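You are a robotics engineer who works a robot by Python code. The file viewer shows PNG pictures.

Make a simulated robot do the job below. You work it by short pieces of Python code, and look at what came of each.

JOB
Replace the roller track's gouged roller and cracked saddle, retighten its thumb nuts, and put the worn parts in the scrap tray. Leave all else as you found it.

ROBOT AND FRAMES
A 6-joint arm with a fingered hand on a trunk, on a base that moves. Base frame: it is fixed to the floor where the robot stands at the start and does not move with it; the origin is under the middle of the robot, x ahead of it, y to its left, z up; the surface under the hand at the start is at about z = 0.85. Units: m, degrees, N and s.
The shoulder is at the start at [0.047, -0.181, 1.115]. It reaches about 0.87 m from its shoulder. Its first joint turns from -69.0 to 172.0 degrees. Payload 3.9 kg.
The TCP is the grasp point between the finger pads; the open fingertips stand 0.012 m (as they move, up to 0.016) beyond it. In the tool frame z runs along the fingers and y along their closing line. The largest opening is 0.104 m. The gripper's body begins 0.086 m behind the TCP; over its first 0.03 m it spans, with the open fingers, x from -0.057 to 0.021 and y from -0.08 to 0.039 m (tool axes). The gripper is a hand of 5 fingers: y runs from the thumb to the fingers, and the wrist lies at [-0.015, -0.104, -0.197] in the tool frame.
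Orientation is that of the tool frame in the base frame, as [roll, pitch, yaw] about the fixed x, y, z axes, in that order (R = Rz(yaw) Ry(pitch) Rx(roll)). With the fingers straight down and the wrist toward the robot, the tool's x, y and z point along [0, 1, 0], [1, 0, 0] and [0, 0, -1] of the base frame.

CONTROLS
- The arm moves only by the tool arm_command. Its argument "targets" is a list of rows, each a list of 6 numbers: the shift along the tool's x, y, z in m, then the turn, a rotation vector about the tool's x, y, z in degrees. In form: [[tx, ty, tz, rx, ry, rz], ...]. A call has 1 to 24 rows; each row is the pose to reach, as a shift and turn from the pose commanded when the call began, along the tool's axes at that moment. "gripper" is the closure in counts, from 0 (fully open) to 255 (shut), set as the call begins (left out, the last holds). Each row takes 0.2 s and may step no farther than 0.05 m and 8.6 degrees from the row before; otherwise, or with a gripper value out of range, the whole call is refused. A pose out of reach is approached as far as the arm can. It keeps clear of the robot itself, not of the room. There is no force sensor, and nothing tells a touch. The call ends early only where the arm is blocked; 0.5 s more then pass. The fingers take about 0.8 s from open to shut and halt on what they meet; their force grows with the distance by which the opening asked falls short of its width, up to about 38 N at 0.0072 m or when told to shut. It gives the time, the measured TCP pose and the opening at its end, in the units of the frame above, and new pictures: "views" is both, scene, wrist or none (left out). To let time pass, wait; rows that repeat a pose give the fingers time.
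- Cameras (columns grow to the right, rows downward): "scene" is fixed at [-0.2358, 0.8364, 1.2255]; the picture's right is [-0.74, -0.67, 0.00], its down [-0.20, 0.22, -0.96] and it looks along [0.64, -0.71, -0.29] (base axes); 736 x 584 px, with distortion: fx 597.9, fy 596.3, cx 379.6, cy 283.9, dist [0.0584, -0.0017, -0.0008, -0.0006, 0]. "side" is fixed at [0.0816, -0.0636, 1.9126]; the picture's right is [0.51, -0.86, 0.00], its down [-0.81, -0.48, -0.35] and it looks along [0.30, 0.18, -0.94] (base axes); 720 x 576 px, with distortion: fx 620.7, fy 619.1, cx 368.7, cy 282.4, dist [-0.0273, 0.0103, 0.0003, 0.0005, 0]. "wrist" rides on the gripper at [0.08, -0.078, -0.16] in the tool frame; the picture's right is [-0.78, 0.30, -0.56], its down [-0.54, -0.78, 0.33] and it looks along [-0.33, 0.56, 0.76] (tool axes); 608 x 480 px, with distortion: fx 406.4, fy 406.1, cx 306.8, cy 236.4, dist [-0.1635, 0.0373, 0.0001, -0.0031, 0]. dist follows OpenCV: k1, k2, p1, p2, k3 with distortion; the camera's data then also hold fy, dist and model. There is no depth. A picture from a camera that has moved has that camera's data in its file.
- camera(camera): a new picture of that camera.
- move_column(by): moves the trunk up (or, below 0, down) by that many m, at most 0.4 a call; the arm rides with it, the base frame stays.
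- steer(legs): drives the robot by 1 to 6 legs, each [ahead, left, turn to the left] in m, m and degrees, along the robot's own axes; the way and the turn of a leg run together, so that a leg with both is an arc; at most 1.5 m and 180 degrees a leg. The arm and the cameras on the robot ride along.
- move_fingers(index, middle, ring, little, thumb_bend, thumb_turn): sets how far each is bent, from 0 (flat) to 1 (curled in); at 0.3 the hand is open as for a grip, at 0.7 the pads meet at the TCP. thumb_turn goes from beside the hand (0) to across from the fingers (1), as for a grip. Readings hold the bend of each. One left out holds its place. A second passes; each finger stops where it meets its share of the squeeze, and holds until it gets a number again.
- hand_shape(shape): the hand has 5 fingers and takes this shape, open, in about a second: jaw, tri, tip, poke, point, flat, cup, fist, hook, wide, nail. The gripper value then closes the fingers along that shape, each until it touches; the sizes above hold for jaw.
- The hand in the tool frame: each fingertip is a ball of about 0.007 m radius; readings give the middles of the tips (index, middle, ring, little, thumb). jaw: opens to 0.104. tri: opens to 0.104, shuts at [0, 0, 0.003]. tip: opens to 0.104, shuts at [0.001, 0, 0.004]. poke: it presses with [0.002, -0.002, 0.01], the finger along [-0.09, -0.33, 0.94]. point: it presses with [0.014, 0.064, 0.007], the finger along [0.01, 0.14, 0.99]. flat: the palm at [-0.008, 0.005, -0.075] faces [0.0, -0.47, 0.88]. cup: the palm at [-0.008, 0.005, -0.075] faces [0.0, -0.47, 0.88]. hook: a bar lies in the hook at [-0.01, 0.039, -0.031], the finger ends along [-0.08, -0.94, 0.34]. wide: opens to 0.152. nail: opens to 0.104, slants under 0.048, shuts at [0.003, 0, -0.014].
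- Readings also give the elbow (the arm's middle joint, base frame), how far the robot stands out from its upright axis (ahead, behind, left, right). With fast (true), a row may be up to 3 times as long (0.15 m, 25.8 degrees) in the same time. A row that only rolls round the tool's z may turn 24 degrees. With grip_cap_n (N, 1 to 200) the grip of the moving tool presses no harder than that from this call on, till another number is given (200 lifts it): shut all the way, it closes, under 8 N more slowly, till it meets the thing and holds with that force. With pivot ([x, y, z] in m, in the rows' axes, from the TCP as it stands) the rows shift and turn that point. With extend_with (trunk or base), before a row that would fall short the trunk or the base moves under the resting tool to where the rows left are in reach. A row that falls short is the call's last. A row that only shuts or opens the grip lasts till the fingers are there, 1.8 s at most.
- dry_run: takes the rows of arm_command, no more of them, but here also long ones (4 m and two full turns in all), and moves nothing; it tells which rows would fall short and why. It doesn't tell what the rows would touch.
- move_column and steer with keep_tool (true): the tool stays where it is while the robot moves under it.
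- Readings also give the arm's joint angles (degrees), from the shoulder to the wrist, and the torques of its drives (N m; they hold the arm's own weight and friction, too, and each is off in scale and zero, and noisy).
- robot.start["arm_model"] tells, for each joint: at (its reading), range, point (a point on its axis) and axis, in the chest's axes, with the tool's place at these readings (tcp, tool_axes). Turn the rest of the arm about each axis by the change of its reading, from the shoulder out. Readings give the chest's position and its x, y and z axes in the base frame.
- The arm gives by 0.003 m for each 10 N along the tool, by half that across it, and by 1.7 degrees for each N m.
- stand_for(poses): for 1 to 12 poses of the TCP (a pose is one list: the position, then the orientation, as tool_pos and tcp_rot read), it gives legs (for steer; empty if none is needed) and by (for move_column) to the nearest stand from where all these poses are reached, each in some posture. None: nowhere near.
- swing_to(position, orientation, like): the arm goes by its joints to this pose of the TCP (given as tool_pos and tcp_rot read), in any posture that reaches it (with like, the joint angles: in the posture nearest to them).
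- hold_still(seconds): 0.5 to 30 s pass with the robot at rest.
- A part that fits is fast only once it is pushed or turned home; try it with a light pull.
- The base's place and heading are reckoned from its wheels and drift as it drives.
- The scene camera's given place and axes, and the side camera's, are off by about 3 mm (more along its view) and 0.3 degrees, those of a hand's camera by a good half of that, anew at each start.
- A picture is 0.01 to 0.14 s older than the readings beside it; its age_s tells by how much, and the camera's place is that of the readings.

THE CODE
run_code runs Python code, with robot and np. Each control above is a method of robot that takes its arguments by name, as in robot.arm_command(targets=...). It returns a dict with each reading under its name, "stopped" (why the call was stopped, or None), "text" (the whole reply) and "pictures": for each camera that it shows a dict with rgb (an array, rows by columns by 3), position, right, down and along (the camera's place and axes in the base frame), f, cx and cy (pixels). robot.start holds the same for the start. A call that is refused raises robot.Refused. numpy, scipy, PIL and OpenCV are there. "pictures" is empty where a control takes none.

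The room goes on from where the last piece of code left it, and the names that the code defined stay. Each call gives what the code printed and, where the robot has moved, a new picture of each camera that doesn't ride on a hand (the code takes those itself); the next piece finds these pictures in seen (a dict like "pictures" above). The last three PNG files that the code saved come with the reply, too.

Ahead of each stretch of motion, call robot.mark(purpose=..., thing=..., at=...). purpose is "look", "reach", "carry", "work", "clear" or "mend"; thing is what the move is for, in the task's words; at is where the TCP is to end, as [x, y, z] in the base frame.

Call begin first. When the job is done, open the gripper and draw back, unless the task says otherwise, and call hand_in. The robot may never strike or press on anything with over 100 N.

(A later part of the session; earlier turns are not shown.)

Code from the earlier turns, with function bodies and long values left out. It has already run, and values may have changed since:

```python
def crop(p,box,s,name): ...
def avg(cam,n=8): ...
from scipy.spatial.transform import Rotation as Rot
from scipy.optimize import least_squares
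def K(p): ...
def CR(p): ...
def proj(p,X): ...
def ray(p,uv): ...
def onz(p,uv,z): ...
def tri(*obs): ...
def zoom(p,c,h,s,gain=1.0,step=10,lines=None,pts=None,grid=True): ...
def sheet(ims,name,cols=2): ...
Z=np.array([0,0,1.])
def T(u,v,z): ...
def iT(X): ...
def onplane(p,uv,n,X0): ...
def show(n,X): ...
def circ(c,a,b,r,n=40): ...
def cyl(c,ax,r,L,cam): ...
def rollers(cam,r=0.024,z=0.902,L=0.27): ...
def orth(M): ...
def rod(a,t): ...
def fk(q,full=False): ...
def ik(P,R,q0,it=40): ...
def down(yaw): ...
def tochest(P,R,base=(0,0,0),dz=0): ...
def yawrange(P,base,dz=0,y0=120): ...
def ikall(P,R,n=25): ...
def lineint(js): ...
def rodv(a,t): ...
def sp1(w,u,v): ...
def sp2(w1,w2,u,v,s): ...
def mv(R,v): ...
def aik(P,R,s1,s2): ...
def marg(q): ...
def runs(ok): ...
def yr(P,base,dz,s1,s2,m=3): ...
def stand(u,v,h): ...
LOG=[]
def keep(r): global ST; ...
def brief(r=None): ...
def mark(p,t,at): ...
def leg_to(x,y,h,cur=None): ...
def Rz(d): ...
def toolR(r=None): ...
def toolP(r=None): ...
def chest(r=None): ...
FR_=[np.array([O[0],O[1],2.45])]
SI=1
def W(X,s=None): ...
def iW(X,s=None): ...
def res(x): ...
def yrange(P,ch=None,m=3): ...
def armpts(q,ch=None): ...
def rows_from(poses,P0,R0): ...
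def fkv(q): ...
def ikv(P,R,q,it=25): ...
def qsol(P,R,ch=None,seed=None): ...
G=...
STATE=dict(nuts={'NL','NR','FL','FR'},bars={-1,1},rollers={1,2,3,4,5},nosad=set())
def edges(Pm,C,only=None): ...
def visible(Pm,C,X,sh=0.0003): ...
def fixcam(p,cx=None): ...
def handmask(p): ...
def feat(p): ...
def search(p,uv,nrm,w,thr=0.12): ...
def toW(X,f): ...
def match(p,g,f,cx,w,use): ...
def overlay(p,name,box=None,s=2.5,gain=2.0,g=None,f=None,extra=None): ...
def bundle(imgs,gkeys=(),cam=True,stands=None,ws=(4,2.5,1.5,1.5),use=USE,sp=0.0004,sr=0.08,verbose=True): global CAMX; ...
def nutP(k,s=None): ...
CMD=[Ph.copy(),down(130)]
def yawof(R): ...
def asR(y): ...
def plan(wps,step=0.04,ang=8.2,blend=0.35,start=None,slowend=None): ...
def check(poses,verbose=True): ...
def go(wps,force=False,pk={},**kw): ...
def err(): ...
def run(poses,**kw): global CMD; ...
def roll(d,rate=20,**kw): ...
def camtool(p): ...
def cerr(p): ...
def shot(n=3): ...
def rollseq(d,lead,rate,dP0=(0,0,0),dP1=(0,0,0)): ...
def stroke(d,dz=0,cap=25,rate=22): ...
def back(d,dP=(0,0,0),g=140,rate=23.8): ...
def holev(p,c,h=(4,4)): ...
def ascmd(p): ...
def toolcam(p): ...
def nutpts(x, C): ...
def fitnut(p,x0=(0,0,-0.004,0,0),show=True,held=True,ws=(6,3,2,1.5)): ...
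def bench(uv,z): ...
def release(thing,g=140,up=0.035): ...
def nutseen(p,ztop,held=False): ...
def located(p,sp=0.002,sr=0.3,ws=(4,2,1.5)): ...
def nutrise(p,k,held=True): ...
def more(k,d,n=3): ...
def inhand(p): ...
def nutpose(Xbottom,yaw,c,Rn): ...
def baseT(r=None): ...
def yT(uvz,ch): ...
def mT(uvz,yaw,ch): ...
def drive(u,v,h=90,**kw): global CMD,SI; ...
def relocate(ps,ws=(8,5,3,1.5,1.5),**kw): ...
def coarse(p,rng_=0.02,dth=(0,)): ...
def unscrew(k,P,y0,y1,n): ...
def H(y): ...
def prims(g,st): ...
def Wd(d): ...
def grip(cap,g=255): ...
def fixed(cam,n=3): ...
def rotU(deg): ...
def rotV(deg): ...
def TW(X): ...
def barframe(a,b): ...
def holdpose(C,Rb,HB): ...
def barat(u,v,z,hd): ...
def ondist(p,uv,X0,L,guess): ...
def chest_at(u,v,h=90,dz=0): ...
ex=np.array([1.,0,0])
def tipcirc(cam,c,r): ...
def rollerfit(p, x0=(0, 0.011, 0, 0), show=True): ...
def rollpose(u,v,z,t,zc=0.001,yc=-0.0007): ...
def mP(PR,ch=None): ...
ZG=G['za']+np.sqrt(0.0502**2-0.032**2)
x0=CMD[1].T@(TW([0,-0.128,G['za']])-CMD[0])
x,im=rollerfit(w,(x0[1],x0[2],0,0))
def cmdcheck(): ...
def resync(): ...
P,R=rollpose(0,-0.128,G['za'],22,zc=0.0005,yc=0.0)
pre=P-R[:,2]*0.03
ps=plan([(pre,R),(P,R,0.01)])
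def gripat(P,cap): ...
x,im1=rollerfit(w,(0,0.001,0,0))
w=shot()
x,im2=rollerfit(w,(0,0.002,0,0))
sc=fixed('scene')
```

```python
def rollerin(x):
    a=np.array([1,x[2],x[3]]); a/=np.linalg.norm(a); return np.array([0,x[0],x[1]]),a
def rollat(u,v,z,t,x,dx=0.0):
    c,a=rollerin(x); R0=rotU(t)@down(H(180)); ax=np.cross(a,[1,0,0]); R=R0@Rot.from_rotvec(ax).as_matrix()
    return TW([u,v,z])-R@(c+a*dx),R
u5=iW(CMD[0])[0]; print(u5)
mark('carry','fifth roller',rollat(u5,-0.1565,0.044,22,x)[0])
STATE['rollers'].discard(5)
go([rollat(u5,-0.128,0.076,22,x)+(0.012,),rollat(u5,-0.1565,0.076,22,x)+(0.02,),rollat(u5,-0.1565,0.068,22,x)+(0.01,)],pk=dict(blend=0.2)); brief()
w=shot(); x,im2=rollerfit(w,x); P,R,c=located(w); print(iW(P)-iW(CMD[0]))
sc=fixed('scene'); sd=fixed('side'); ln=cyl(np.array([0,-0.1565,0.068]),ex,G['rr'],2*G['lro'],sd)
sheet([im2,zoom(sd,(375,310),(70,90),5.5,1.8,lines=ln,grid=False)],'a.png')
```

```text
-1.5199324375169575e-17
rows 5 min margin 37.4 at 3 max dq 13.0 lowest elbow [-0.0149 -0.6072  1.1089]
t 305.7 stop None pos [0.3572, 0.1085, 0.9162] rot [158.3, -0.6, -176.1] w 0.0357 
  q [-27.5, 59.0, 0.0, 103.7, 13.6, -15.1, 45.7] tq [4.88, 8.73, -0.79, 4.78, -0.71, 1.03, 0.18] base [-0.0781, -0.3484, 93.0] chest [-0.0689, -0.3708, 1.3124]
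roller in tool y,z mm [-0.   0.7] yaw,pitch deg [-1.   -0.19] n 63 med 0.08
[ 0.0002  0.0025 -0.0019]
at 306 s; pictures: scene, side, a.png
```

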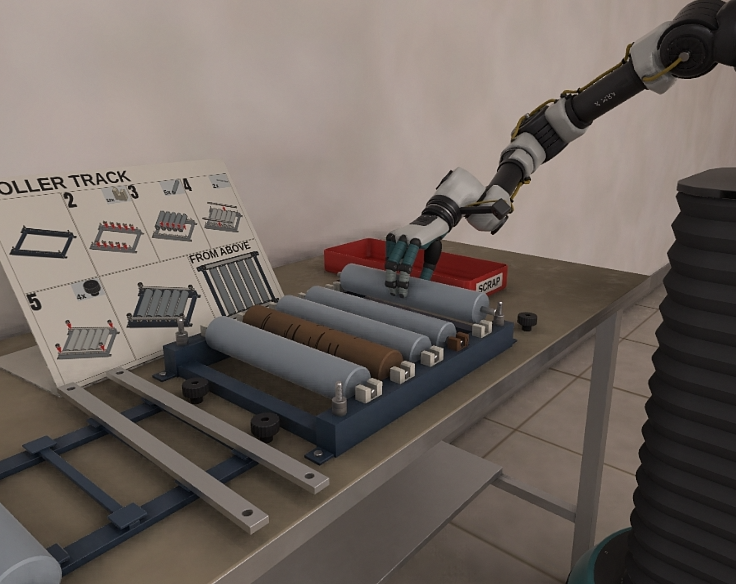

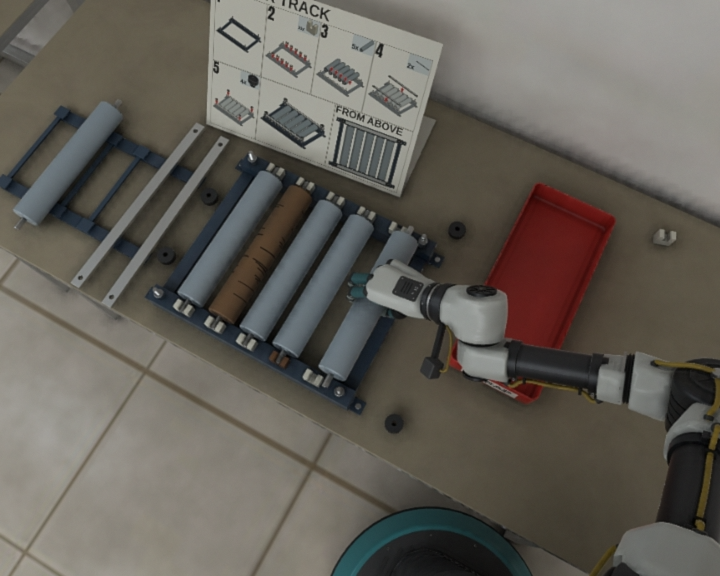

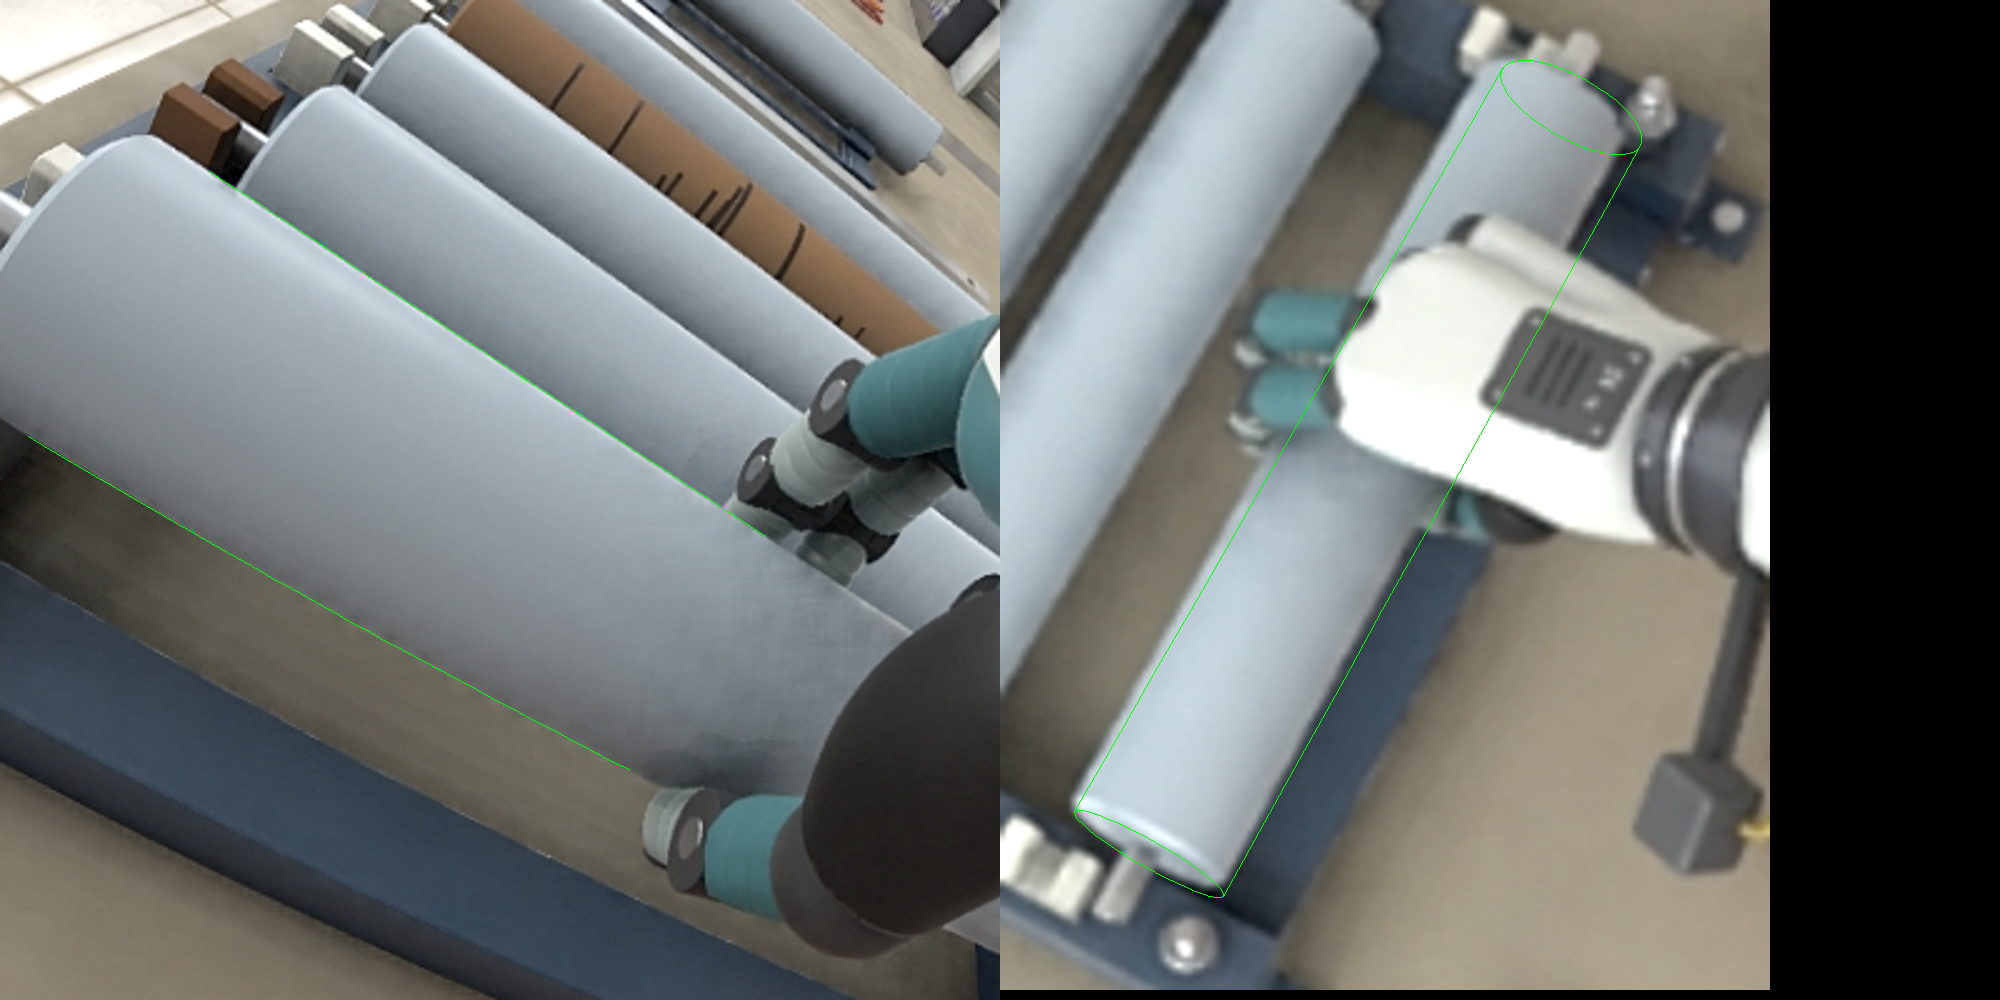

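```python
def rollmodel(x,C):
    a=np.array([1,x[3],x[4]]); a/=np.linalg.norm(a); c=x[:3]; r=G['rr']; L=G['lro']; e=C-c; e=e-(e@a)*a; D=np.linalg.norm(e); e/=D; al=r/D; f=np.cross(a,e)
    s=np.r_[np.linspace(-L+.006,-.02,25),np.linspace(.02,L-.006,25)][:,None]; X=[c+r*(al*e+k*np.sqrt(1-al*al)*f)+s*a for k in (-1,1)]; Tn=[np.tile(a,(100,1))]
    t=np.linspace(-1.2,1.2,21)[:,None]
    for k in (-1,1):
        facing=(C-c-k*L*a)@(k*a)>0
        if facing: X.append(c+k*(L-0.0002)*a+(r-0.0015)*(-np.cos(t)*e+np.sin(t)*f))
        else: X.append(c+k*(L-0.0008)*a+r*(np.cos(t)*e+np.sin(t)*f))
        Tn.append((1 if facing else -1)*np.sin(t)*e+np.cos(t)*f)
    return np.vstack(X),np.vstack(Tn)
def rollworld(cams,x0,ws=(4,2,1.5),show=None):
    x=np.array(x0,float); Pm=[(p[0],p[1]-[0,0,G['z0']])+p[2:] for p in prims(G,STATE)]
    for w_ in ws:
        M=[]
        for cam in cams:
            X,Tn=rollmodel(x,cam['position']); uv=proj(cam,X); Hh,Ww=cam['rgb'].shape[:2]
            k=visible(Pm,cam['position'],X,0.0006)&(uv[:,0]>6)&(uv[:,0]<Ww-7)&(uv[:,1]>6)&(uv[:,1]<Hh-7)&((X-cam['position'])@cam['along']>0.65*np.linalg.norm(X-cam['position'],axis=1))
            if 'mask' in cam: k[k]&=cam['mask'][uv[k,1].astype(int),uv[k,0].astype(int)]==0
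            idx=np.where(k)[0]; t=proj(cam,X[idx]+1e-4*Tn[idx])-uv[idx]; t/=np.linalg.norm(t,axis=1,keepdims=True); nr=np.stack([-t[:,1],t[:,0]],1)
            off,ok=search(cam,uv[idx],nr,w_,0.2); M.append((idx[ok],(uv[idx]+off[:,None]*nr)[ok],nr[ok]))
        f=lambda x:np.concatenate([((proj(c,rollmodel(x,c['position'])[0][i])-m)*n).sum(1) for c,(i,m,n) in zip(cams,M)])
        s=least_squares(f,x,loss='cauchy',f_scale=0.4,x_scale=[1e-3]*3+[.01]*2); x=s.x
    print('roller u,v,z mm',(x[:3]*1e3).round(1),'yaw,pitch',np.degrees(x[3:]).round(2),'n',[len(m[0]) for m in M],'med',np.median(np.abs(s.fun)).round(2))
    if show:
        ims=[]
        for cam in cams:
            X,_=rollmodel(x,cam['position']); uv=proj(cam,X); c=(uv.min(0)+uv.max(0))/2; h=((uv.max(0)-uv.min(0))/2+12).astype(int); h=np.minimum(h,300)
            ims.append(zoom(cam,c,h,min(900/(2*h.max()),8),1.7,grid=False,lines=[X[:25],X[25:50],X[50:75],X[75:100],X[100:121],X[121:]]))
        sheet(ims,show)
    return x
def intrack(c):
    f=FR_[SI]; out=dict(c); out['position']=(c['position']-[f[0],f[1],0])@Rz(f[2])-[0,0,G['z0']]; out['right'],out['down'],out['along']=CR(c)@Rz(f[2]); return out
sv_=set(STATE['rollers'])
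for i in (3,4):
    STATE['rollers']=sv_-{i}; rollworld([sc,sd],[0,(3-i)*0.064,0.046,0,0])
STATE['rollers']=sv_
xr=rollworld([sc,sd],[0,-0.152,0.066,0.01,0],show='a.png'); rollworld([sc,sd,intrack(c)],xr)
```

```text
roller u,v,z mm [-1.6  0.9 46. ] yaw,pitch [-0.01 -0.02] n [64, 124] med 0.2
roller u,v,z mm [ -0.2 -63.   46. ] yaw,pitch [-0.03  0.  ] n [66, 129] med 0.17
roller u,v,z mm [   1.1 -152.3   67. ] yaw,pitch [ 0.92 -0.26] n [129, 134] med 0.29
roller u,v,z mm [   1.6 -152.1   64.1] yaw,pitch [ 1.15 -1.13] n [116, 134, 48] med 0.41
at 306 s; pictures: a.png
```

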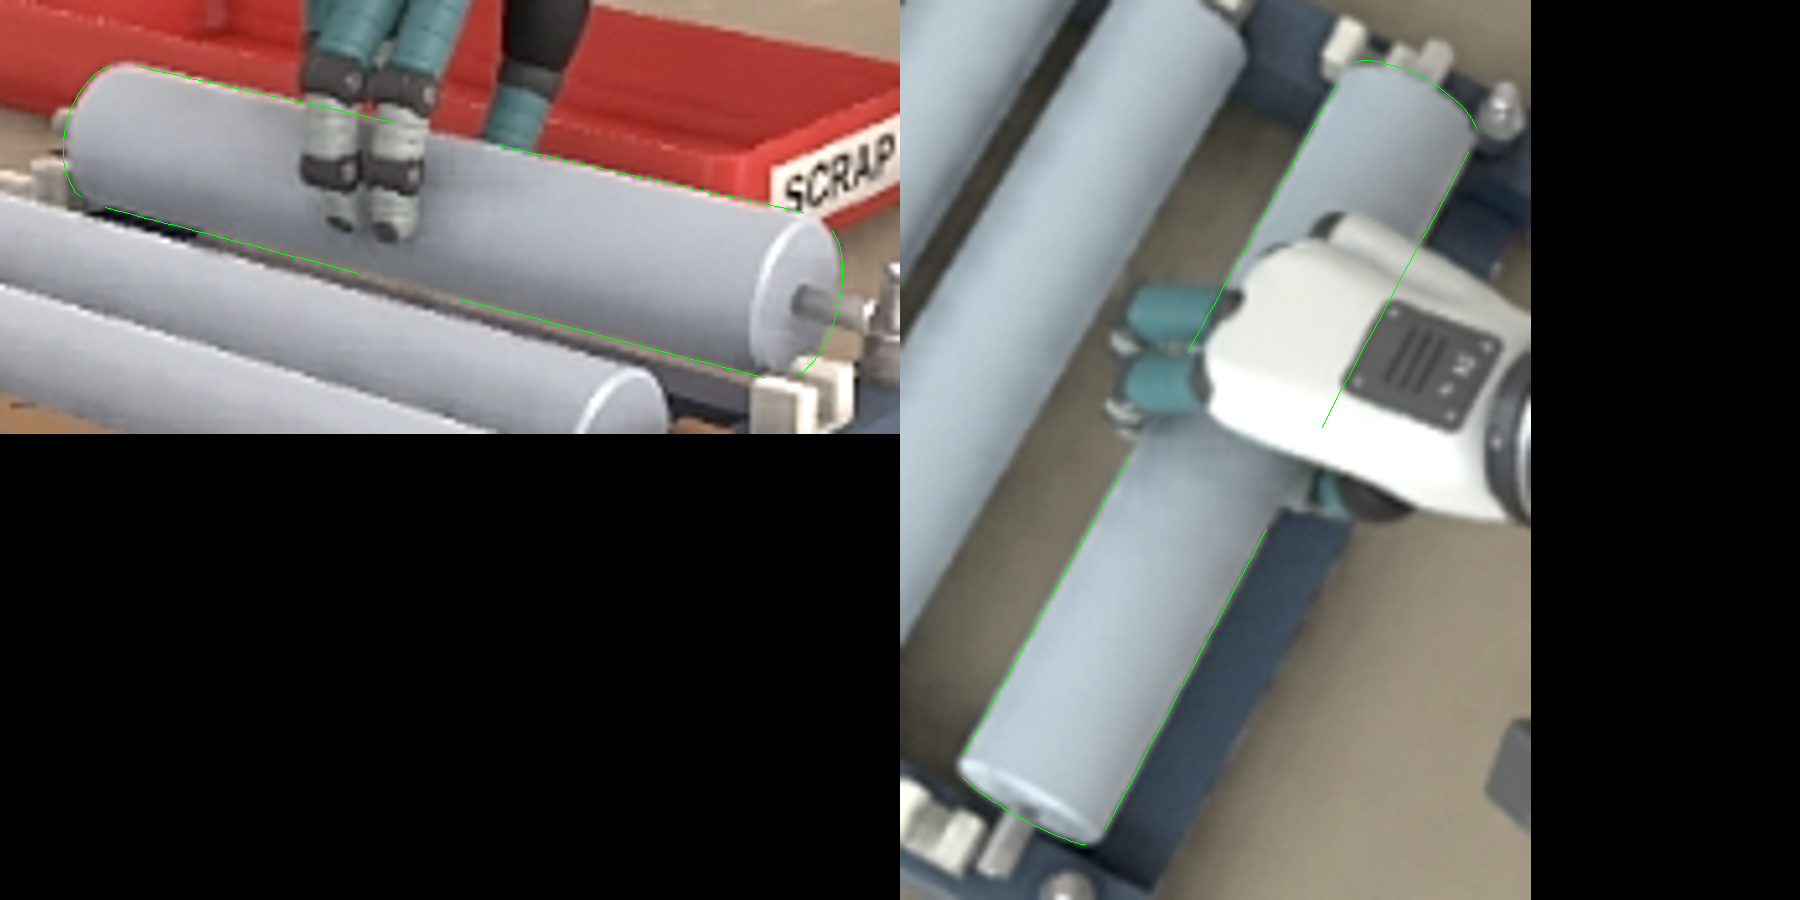

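```python
def axR(x):
    a=np.array([1,x[3],x[4]]); a/=np.linalg.norm(a); b=np.cross(Z,a); b/=np.linalg.norm(b); return np.array([a,b,np.cross(a,b)]).T
def corr(xm,xt,base=None):
    P,R=base or CMD; Q=Rz(FR_[SI][2]); D=Q@axR(xt)@axR(xm).T@Q.T
    return TW(xt[:3])+D@(P-TW(xm[:3])),D@R
go([corr(xr,[-0.0005,-0.157,0.066,0,0])+(0.006,),corr(xr,[-0.0005,-0.157,0.0435,0,0])+(0.007,)],pk=dict(blend=0.15)); brief()
sc=fixed('scene'); sd=fixed('side'); xr=rollworld([sc,sd],[0,-0.157,0.045,0,0],show='a.png'); print(err())
```

```text
Traceback (most recent call last):
  File "code78", line 6, in <module>
    go([corr(xr,[-0.0005,-0.157,0.066,0,0])+(0.006,),corr(xr,[-0.0005,-0.157,0.0435,0,0])+(0.007,)],pk=dict(blend=0.15)); brief()
        ~~~~^^^^^^^^^^^^^^^^^^^^^^^^^^^^^^^
  File "code78", line 4, in corr
    P,R=base or CMD; Q=Rz(FR_[SI][2]); D=Q@axR(xt)@axR(xm).T@Q.T
                                           ~~~^^^^
  File "code78", line 2, in axR
    a=np.array([1,x[3],x[4]]); a/=np.linalg.norm(a); b=np.cross(Z,a); b/=np.linalg.norm(b); return np.array([a,b,np.cross(a,b)]).T
                               ^^^^^^^^^^^^^^^^^^^^
numpy._core._exceptions._UFuncOutputCastingError: Cannot cast ufunc 'divide' output from dtype('float64') to dtype('int64') with casting rule 'same_kind'
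at 306 s; pictures: none, as the robot has not moved
```

```python
def axR(x):
    a=np.array([1.,x[3],x[4]]); a/=np.linalg.norm(a); b=np.cross(Z,a); b/=np.linalg.norm(b); return np.array([a,b,np.cross(a,b)]).T
go([corr(xr,[-0.0005,-0.157,0.066,0,0])+(0.006,),corr(xr,[-0.0005,-0.157,0.0435,0,0])+(0.007,)],pk=dict(blend=0.15)); brief()
sc=fixed('scene'); sd=fixed('side'); xr=rollworld([sc,sd],[0,-0.157,0.045,0,0],show='a.png'); print(err())
```

```text
rows 5 min margin 37.2 at 0 max dq 7.0 lowest elbow [-0.0113 -0.6316  1.1196]
t 307.1 stop None pos [0.3551, 0.1023, 0.8944] rot [158.2, -0.4, -176.9] w 0.0358 
  q [-26.2, 54.0, 0.0, 102.3, 15.5, -15.4, 39.1] tq [4.46, 8.21, -0.75, 5.18, -0.77, 1.13, 0.21] base [-0.078, -0.3484, 93.0] chest [-0.0689, -0.3711, 1.3124]
roller u,v,z mm [  -2.4 -159.4   45.3] yaw,pitch [-1.57  0.02] n [68, 109] med 0.21
(array([-0.3, -0.2,  0.2]), array([-0.19, -0.32,  0.51]))
at 307 s; pictures: scene, side, a.png
```

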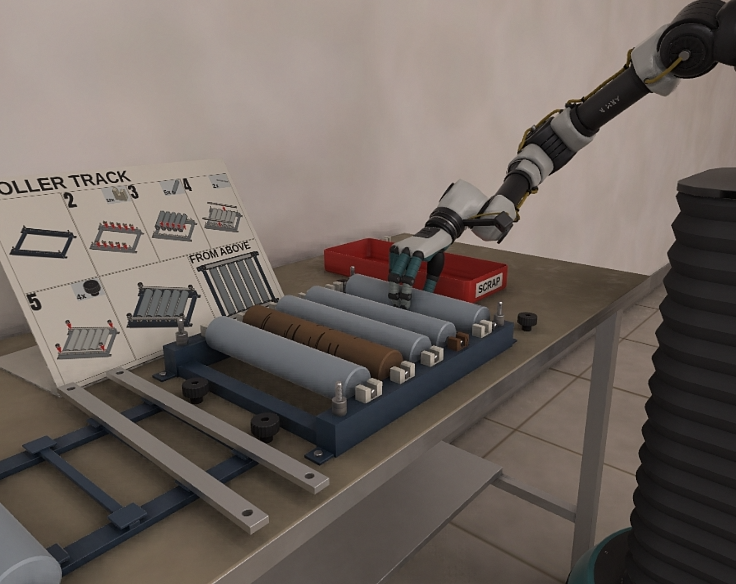

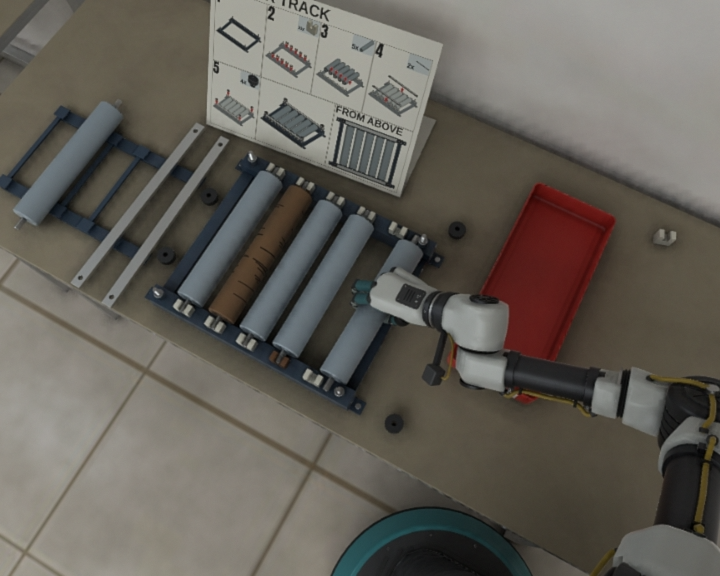

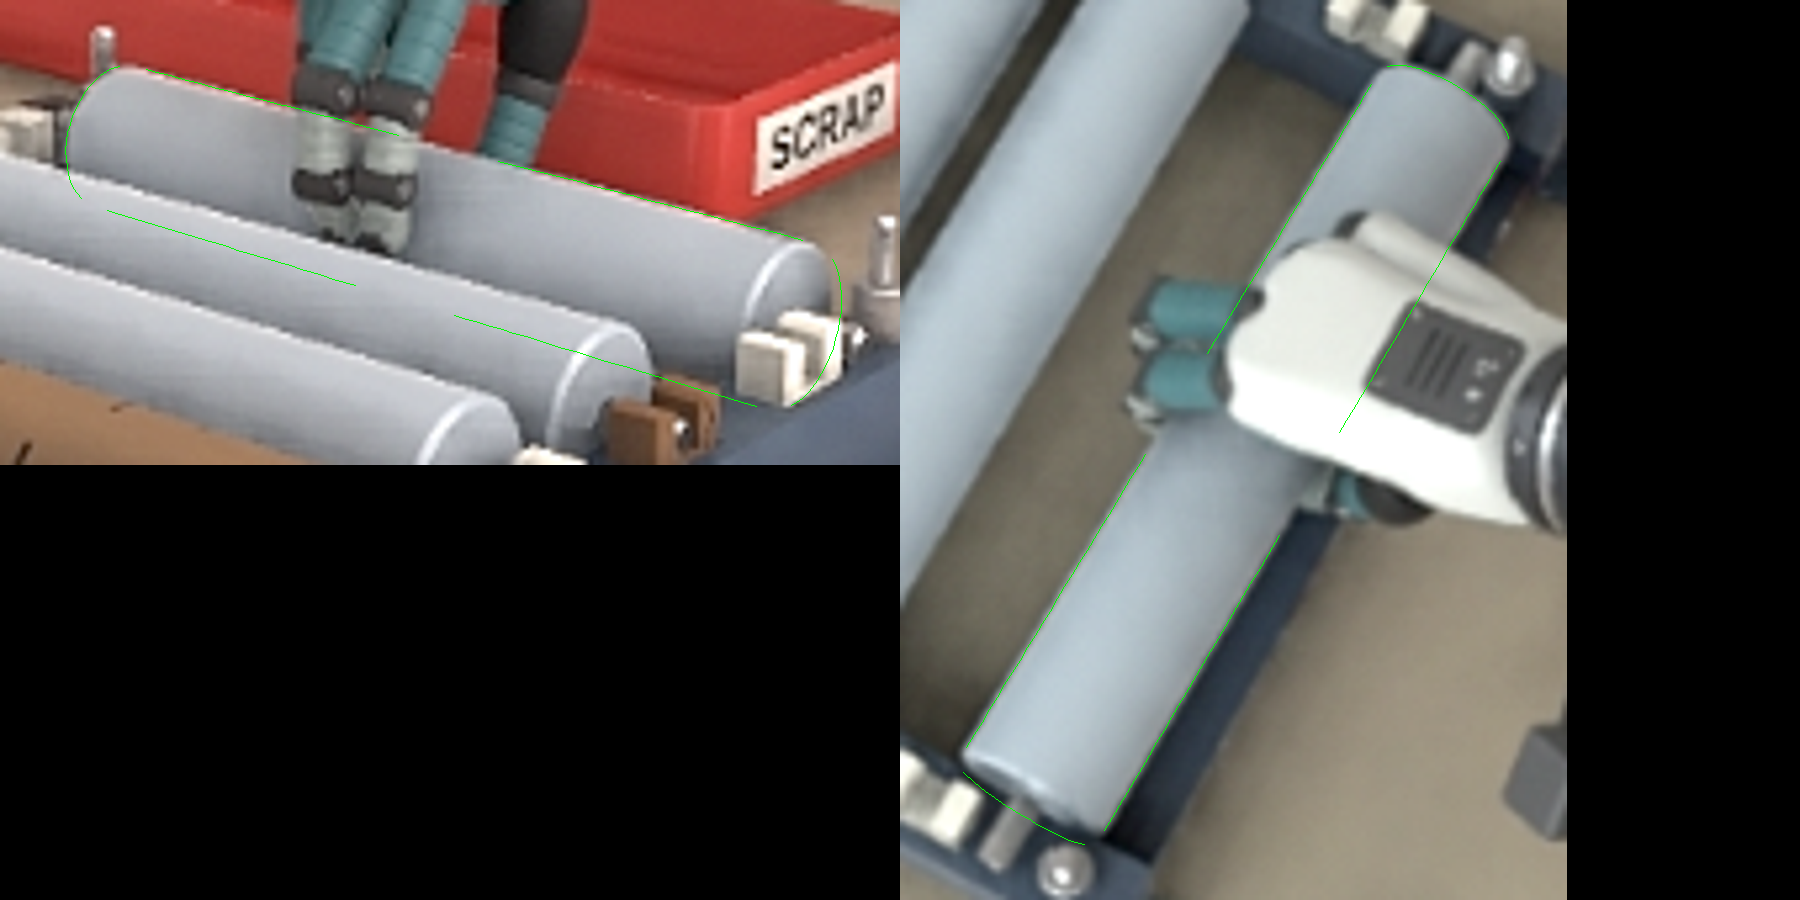

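```python
def release_t(thing,g=118,back_=0.045):
    zt=CMD[1][:,2].copy(); mark('clear',thing,CMD[0]-zt*back_)
    return run([(CMD[0]-zt*s,CMD[1]) for s in (0.0002,0.0005,0.25*back_,0.65*back_,back_)],gripper=g)
release_t('fifth roller')
P,R=rollpose(0,-0.064,G['za'],20,zc=0.0005,yc=0.0); mark('reach','fourth roller',P)
go([(TW([0,-0.13,0.098]),R),(P-R[:,2]*0.047,R)],gripper=122); brief()
sc=fixed('scene'); sd=fixed('side'); X5=rollworld([sc,sd],[0,-0.159,0.045,-0.02,0],show='a.png')
w=shot(); x0=CMD[1].T@(TW([0,-0.064,G['za']])-CMD[0]); print(x0); x,im=rollerfit(w,(x0[1],x0[2],0,0)); im.save('b.png'); Pl,Rl,c=located(w); print(iW(Pl)-iW(CMD[0]))
```

```text
!! None {'out of reach, approached as far as the arm can': "row 4 (row 4: the arm can't take that pose from this posture; short by 0.004 m and 0.0 degrees)"}
rows 4 min margin -99.0 at 0 max dq 20.0 lowest elbow [-0.0333 -0.5565  1.0858]
Traceback (most recent call last):
  File "code80", line 6, in <module>
    go([(TW([0,-0.13,0.098]),R),(P-R[:,2]*0.047,R)],gripper=122); brief()
    ~~^^^^^^^^^^^^^^^^^^^^^^^^^^^^^^^^^^^^^^^^^^^^^^^^^^^^^^^^^^
  File "code21", line 43, in go
    assert force or m>0,'out of reach'
           ^^^^^^^^^^^^
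AssertionError: out of reach
at 309 s; pictures: scene, side
```

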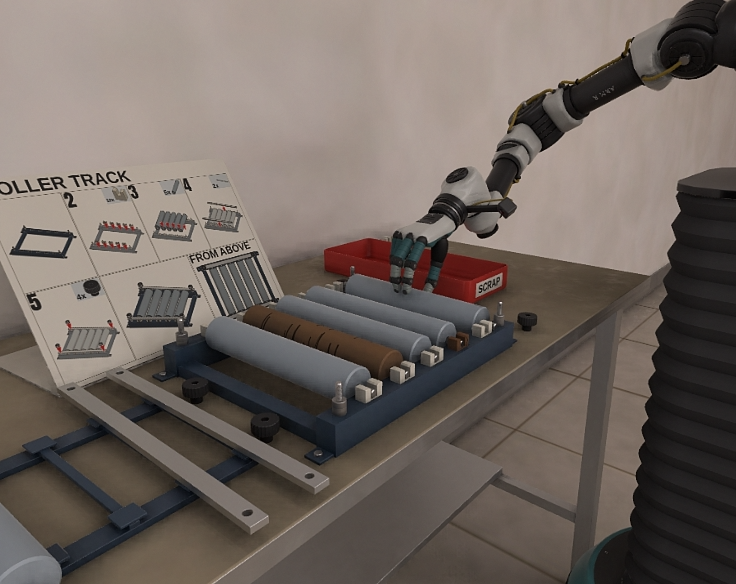

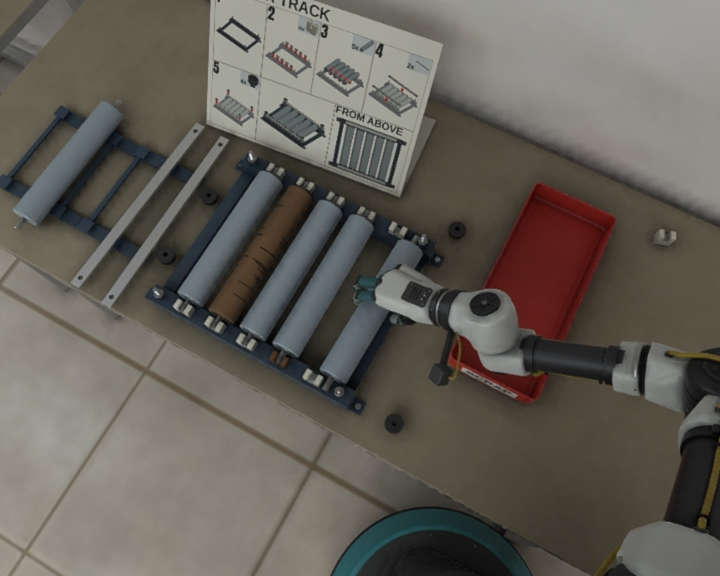

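```python
brief(); d=cmdcheck(); print(iW(toolP())-[0,0,0.85],iW(CMD[0])-[0,0,0.85])
r=robot.dry_run(targets=[[0,0,0,0,0,0]]); print(r['text'])
for t in (22,15,8,0): print(t,[mP((TW([0,v,z]),rotU(t)@down(H(180)))) for v,z in [(-0.168,0.07),(-0.165,0.08),(-0.16,0.09),(-0.15,0.095),(-0.13,0.098),(-0.10,0.098)]])
```

```text
t 309.1 stop None pos [0.3554, 0.0934, 0.9182] rot [158.2, -0.4, -176.9] w 0.0567 
  q [-33.6, 63.3, 0.0, 100.7, -13.0, -9.5, 76.3] tq [3.16, 7.91, -0.36, 3.41, -0.37, 0.36, 0.17] base [-0.078, -0.3485, 93.0] chest [-0.0692, -0.3723, 1.3128]
true command - my record (mm) [ -0.1   6.4 -18. ]  reading - record [ -1.3   7.7 -17.8]
[-0.0022 -0.1692  0.0682] [-0.0013 -0.177   0.086 ]
every row is in reach
fingertips at the last pose, as now bent (base frame): [[0.346, 0.125, 0.927], [0.364, 0.127, 0.927], [0.383, 0.067, 0.966], [0.395, 0.063, 0.972], [0.358, 0.059, 0.902]]
22 [(33, 62, 1.17), (32, 65, 1.18), (31, 69, 1.2), (35, 65, 1.18), (38, 59, 1.15), (41, 52, 1.11)]
15 [(35, 65, 1.18), (34, 68, 1.19), (33, 71, 1.21), (35, 68, 1.19), (36, 60, 1.15), (40, 51, 1.11)]
8 [(35, 65, 1.18), (34, 68, 1.19), (33, 69, 1.2), (34, 66, 1.18), (36, 58, 1.14), (42, 49, 1.1)]
0 [(35, 60, 1.15), (35, 62, 1.16), (34, 63, 1.16), (36, 59, 1.14), (39, 53, 1.12), (46, 45, 1.09)]
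at 309 s; pictures: scene, side
```

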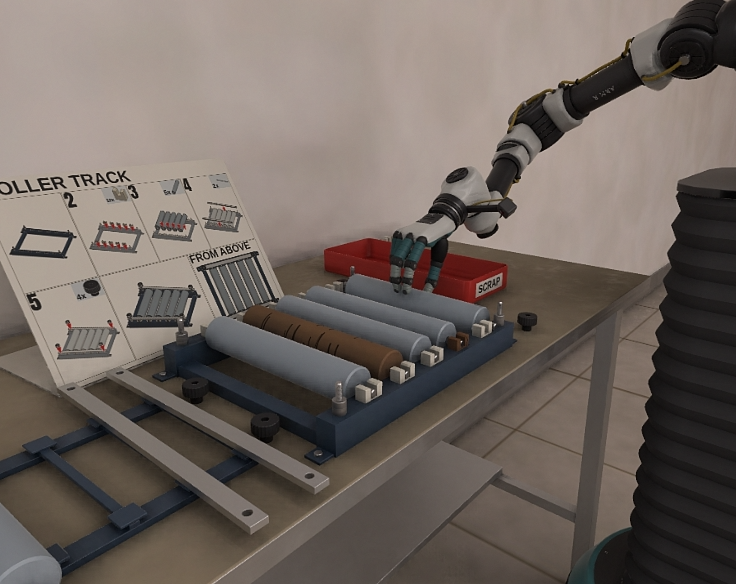

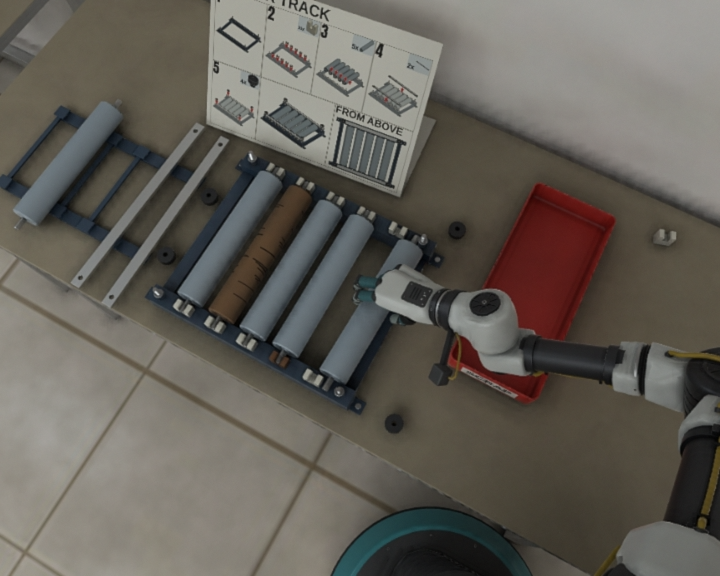

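```python
import inspect
print(cmdcheck())
```

```text
true command - my record (mm) [ -0.1   6.4 -18. ]  reading - record [ -1.3   7.7 -17.8]
[-0.0001  0.0064 -0.018 ]
at 309 s; pictures: scene, side
```

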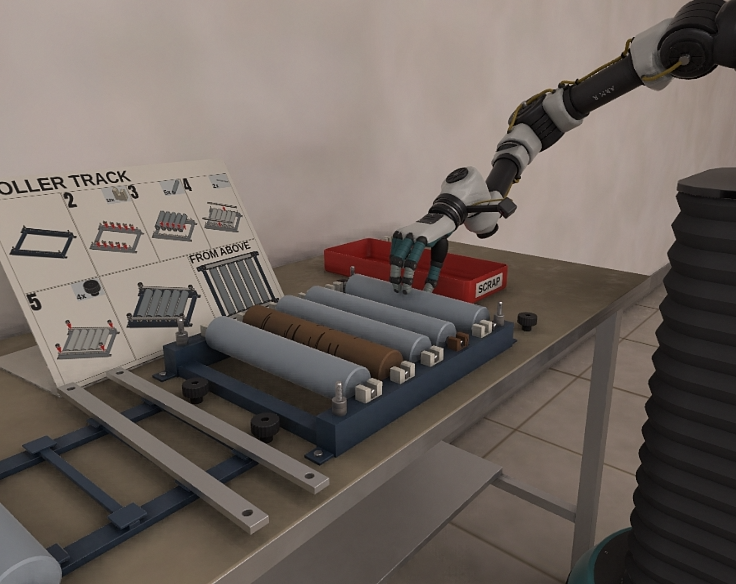

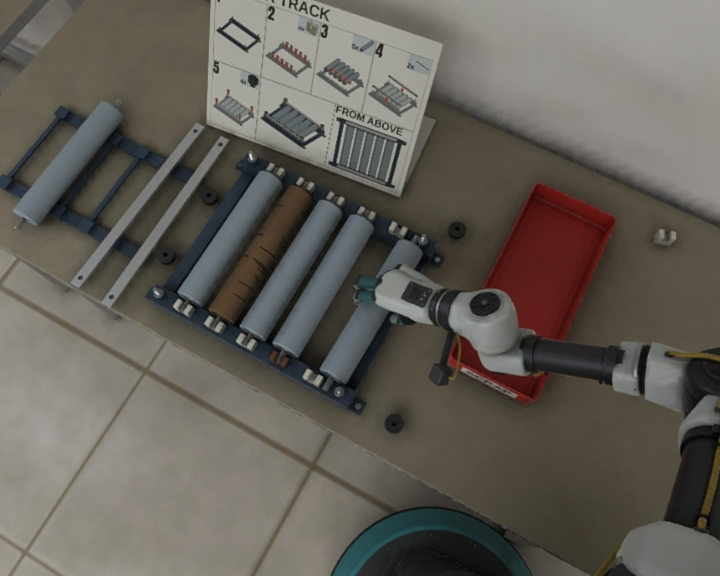

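```python
CMD[0]=CMD[0]+cmdcheck()
def run(poses,**kw):
    global CMD
    for i in range(0,len(poses),24):
        ch=poses[i:i+24]; r=keep(robot.arm_command(targets=rows_from(ch,*CMD),**kw)); CMD=[ch[-1][0].copy(),ch[-1][1].copy()]
        extra={k:v for k,v in r.items() if k not in robot.start and not k.startswith('joints allow')}
        if r['stopped'] or extra: print('!!',r['stopped'],extra)
        if r['stopped'] or any('reach' in k for k in extra):
            CMD=[toolP(),toolR()]; CMD[0]=CMD[0]+cmdcheck(); print('ENDED SHORT'); r['short']=True; return r
    return r
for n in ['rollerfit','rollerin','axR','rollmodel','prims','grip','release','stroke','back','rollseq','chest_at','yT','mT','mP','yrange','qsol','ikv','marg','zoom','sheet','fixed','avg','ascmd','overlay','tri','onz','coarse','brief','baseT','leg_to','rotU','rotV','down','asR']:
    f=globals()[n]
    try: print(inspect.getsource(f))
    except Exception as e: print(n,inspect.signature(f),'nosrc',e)
print(G); print(STATE); print(FR_)
```

```text
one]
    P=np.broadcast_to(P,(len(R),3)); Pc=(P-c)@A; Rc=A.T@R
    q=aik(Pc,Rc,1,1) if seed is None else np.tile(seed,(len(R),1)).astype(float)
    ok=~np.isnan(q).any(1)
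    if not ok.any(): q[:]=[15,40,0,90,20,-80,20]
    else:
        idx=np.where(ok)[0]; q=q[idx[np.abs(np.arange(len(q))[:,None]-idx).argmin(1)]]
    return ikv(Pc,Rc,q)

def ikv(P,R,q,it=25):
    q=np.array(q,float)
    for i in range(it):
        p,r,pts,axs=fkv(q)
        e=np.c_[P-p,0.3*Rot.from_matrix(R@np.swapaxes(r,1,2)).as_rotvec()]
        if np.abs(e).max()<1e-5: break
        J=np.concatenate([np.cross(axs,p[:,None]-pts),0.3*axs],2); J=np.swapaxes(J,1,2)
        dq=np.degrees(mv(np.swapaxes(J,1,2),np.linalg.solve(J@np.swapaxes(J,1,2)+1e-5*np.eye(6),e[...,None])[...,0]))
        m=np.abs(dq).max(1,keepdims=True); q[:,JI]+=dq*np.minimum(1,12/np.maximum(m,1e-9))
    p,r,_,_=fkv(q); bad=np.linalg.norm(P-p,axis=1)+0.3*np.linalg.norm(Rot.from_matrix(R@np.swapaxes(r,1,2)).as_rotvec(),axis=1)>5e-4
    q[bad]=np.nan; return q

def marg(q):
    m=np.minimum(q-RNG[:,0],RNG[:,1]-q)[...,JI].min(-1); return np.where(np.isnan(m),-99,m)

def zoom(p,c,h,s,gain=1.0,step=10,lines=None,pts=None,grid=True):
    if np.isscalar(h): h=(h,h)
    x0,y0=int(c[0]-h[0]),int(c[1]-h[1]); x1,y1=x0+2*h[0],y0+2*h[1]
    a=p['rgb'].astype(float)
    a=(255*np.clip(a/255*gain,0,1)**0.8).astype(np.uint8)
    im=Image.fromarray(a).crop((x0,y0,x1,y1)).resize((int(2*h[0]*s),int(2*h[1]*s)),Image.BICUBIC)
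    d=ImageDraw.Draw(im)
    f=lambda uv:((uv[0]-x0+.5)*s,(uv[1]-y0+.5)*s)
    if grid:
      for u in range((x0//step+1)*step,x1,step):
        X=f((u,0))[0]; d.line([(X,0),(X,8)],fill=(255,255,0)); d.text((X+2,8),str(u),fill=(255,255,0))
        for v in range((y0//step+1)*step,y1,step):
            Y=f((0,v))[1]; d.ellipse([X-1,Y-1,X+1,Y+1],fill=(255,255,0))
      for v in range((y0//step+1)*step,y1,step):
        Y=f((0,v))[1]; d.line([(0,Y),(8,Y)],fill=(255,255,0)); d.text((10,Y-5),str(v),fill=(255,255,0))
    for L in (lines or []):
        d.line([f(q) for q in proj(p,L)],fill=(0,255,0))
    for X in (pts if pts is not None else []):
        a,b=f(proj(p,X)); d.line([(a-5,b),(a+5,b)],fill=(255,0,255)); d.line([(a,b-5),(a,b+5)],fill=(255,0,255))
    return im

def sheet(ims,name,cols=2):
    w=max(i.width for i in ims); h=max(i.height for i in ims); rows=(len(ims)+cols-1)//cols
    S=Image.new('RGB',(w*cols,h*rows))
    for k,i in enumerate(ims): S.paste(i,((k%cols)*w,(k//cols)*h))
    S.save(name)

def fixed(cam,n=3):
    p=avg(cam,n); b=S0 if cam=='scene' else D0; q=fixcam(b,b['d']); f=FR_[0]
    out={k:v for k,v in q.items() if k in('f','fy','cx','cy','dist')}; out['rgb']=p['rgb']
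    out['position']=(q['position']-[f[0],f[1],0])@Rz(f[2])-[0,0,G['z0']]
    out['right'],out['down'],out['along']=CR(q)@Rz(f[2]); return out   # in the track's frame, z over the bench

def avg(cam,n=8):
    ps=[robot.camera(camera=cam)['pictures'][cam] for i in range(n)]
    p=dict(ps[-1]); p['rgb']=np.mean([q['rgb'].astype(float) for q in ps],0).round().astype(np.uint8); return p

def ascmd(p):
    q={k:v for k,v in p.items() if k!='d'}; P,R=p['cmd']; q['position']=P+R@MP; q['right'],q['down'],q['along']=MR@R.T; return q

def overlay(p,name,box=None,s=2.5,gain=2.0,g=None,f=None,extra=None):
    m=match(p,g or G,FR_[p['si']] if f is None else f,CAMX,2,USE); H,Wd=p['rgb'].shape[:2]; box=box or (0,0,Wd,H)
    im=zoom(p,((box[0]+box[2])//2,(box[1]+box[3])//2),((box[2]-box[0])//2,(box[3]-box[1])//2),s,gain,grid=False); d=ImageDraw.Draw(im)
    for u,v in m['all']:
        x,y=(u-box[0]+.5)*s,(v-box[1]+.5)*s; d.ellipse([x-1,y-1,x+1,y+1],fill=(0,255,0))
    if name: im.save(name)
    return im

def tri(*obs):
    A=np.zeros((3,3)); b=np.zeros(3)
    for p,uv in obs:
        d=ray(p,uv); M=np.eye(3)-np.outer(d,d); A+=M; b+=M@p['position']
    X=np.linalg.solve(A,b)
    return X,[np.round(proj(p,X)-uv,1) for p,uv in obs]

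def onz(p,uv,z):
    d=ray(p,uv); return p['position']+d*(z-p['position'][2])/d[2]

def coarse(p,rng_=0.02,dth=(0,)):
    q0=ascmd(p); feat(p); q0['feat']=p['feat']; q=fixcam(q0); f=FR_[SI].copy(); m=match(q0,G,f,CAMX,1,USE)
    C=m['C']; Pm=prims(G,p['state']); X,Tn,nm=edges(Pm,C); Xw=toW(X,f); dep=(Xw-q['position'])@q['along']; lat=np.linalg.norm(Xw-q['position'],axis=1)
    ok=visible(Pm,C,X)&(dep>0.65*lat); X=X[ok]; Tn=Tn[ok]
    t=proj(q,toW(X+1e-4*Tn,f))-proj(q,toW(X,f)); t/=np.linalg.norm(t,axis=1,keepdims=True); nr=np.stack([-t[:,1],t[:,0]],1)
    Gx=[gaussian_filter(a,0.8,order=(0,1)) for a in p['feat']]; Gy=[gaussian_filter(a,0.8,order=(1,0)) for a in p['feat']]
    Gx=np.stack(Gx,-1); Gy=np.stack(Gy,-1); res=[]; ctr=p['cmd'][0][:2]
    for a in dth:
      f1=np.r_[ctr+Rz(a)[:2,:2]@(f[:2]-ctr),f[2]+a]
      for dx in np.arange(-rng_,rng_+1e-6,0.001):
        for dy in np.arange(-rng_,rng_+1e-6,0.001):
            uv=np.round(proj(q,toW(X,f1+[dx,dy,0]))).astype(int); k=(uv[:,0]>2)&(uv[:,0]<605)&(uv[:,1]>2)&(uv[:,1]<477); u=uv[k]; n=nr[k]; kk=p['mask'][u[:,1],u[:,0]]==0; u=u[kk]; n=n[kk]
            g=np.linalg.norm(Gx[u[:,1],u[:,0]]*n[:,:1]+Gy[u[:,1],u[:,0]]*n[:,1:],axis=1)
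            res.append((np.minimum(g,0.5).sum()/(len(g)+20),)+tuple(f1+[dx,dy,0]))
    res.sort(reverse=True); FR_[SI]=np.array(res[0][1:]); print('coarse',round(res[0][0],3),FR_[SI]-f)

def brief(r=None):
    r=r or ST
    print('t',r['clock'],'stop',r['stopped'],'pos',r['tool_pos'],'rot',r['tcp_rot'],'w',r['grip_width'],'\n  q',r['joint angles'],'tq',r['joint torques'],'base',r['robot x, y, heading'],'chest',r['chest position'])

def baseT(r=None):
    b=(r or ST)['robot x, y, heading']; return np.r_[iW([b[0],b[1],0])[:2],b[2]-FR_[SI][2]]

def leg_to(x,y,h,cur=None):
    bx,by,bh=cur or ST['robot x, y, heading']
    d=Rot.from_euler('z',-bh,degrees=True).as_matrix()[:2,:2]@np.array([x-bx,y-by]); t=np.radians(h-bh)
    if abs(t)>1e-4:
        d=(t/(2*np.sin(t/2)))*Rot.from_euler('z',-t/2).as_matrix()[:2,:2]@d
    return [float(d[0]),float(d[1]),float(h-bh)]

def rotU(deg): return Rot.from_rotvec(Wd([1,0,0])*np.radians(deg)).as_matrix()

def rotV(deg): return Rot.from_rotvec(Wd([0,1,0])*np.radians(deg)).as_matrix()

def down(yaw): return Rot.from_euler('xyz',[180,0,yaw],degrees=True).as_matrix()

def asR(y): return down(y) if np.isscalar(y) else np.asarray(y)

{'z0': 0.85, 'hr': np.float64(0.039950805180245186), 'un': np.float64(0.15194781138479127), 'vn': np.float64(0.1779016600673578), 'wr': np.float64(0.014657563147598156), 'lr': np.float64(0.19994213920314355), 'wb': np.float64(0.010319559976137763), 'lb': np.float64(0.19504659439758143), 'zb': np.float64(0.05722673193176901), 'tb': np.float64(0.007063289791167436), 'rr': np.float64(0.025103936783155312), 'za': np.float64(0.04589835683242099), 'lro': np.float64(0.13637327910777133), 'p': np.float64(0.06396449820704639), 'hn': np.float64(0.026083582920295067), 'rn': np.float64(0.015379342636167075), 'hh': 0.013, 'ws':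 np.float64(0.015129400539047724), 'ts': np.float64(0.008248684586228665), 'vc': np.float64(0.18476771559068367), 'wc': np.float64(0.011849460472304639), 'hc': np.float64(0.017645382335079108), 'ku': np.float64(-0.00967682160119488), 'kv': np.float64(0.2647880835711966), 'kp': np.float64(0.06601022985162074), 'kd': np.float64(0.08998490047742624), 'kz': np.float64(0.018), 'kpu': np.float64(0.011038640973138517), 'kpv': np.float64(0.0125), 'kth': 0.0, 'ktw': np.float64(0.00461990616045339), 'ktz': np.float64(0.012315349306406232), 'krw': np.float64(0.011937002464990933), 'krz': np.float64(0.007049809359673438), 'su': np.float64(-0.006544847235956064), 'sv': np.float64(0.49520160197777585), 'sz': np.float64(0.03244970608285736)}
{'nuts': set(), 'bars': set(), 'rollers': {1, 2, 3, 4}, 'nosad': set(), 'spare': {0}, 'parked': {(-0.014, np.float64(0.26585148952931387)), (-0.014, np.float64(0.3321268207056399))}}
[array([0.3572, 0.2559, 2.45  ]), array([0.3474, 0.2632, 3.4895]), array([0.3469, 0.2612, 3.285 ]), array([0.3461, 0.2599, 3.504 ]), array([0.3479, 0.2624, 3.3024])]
at 309 s; pictures: scene, side
```

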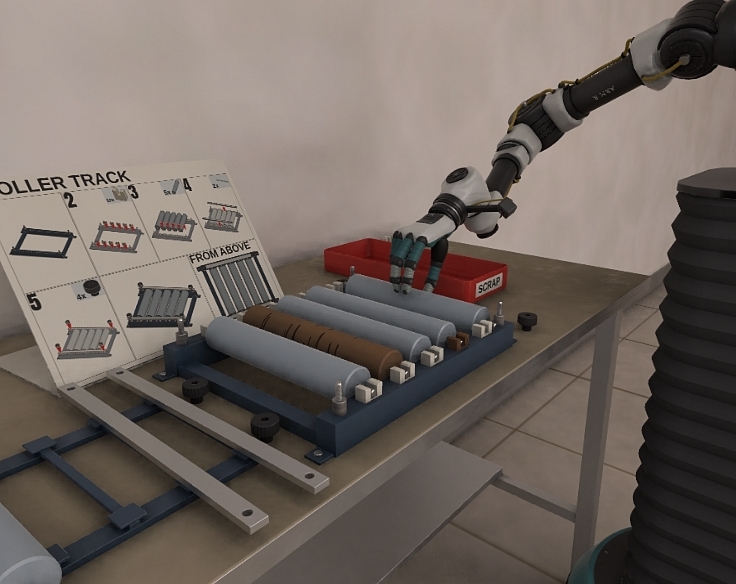

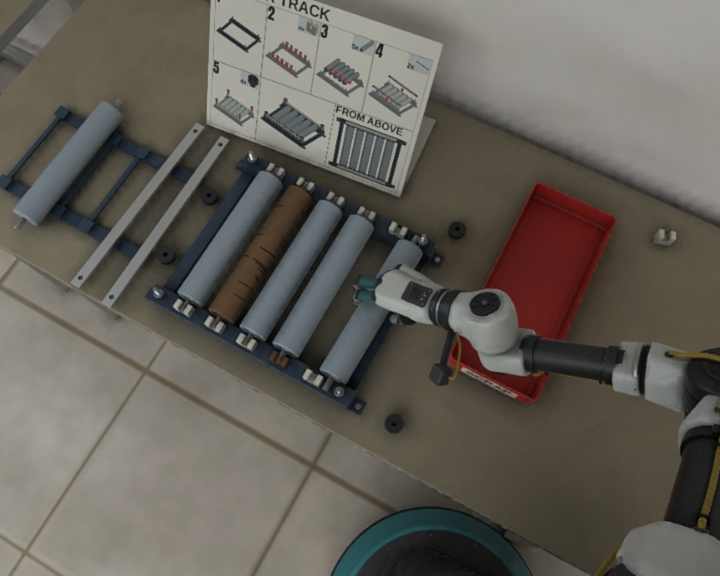

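```python
print(cmdcheck())
brief()
```

```text
true command - my record (mm) [-0.  0.  0.]  reading - record [-1.3  1.3  0.2]
[-0.  0.  0.]
t 309.1 stop None pos [0.3554, 0.0934, 0.9182] rot [158.2, -0.4, -176.9] w 0.0567 
  q [-33.6, 63.3, 0.0, 100.7, -13.0, -9.5, 76.3] tq [3.16, 7.91, -0.36, 3.41, -0.37, 0.36, 0.17] base [-0.078, -0.3485, 93.0] chest [-0.0692, -0.3723, 1.3128]
at 309 s; pictures: scene, side
```

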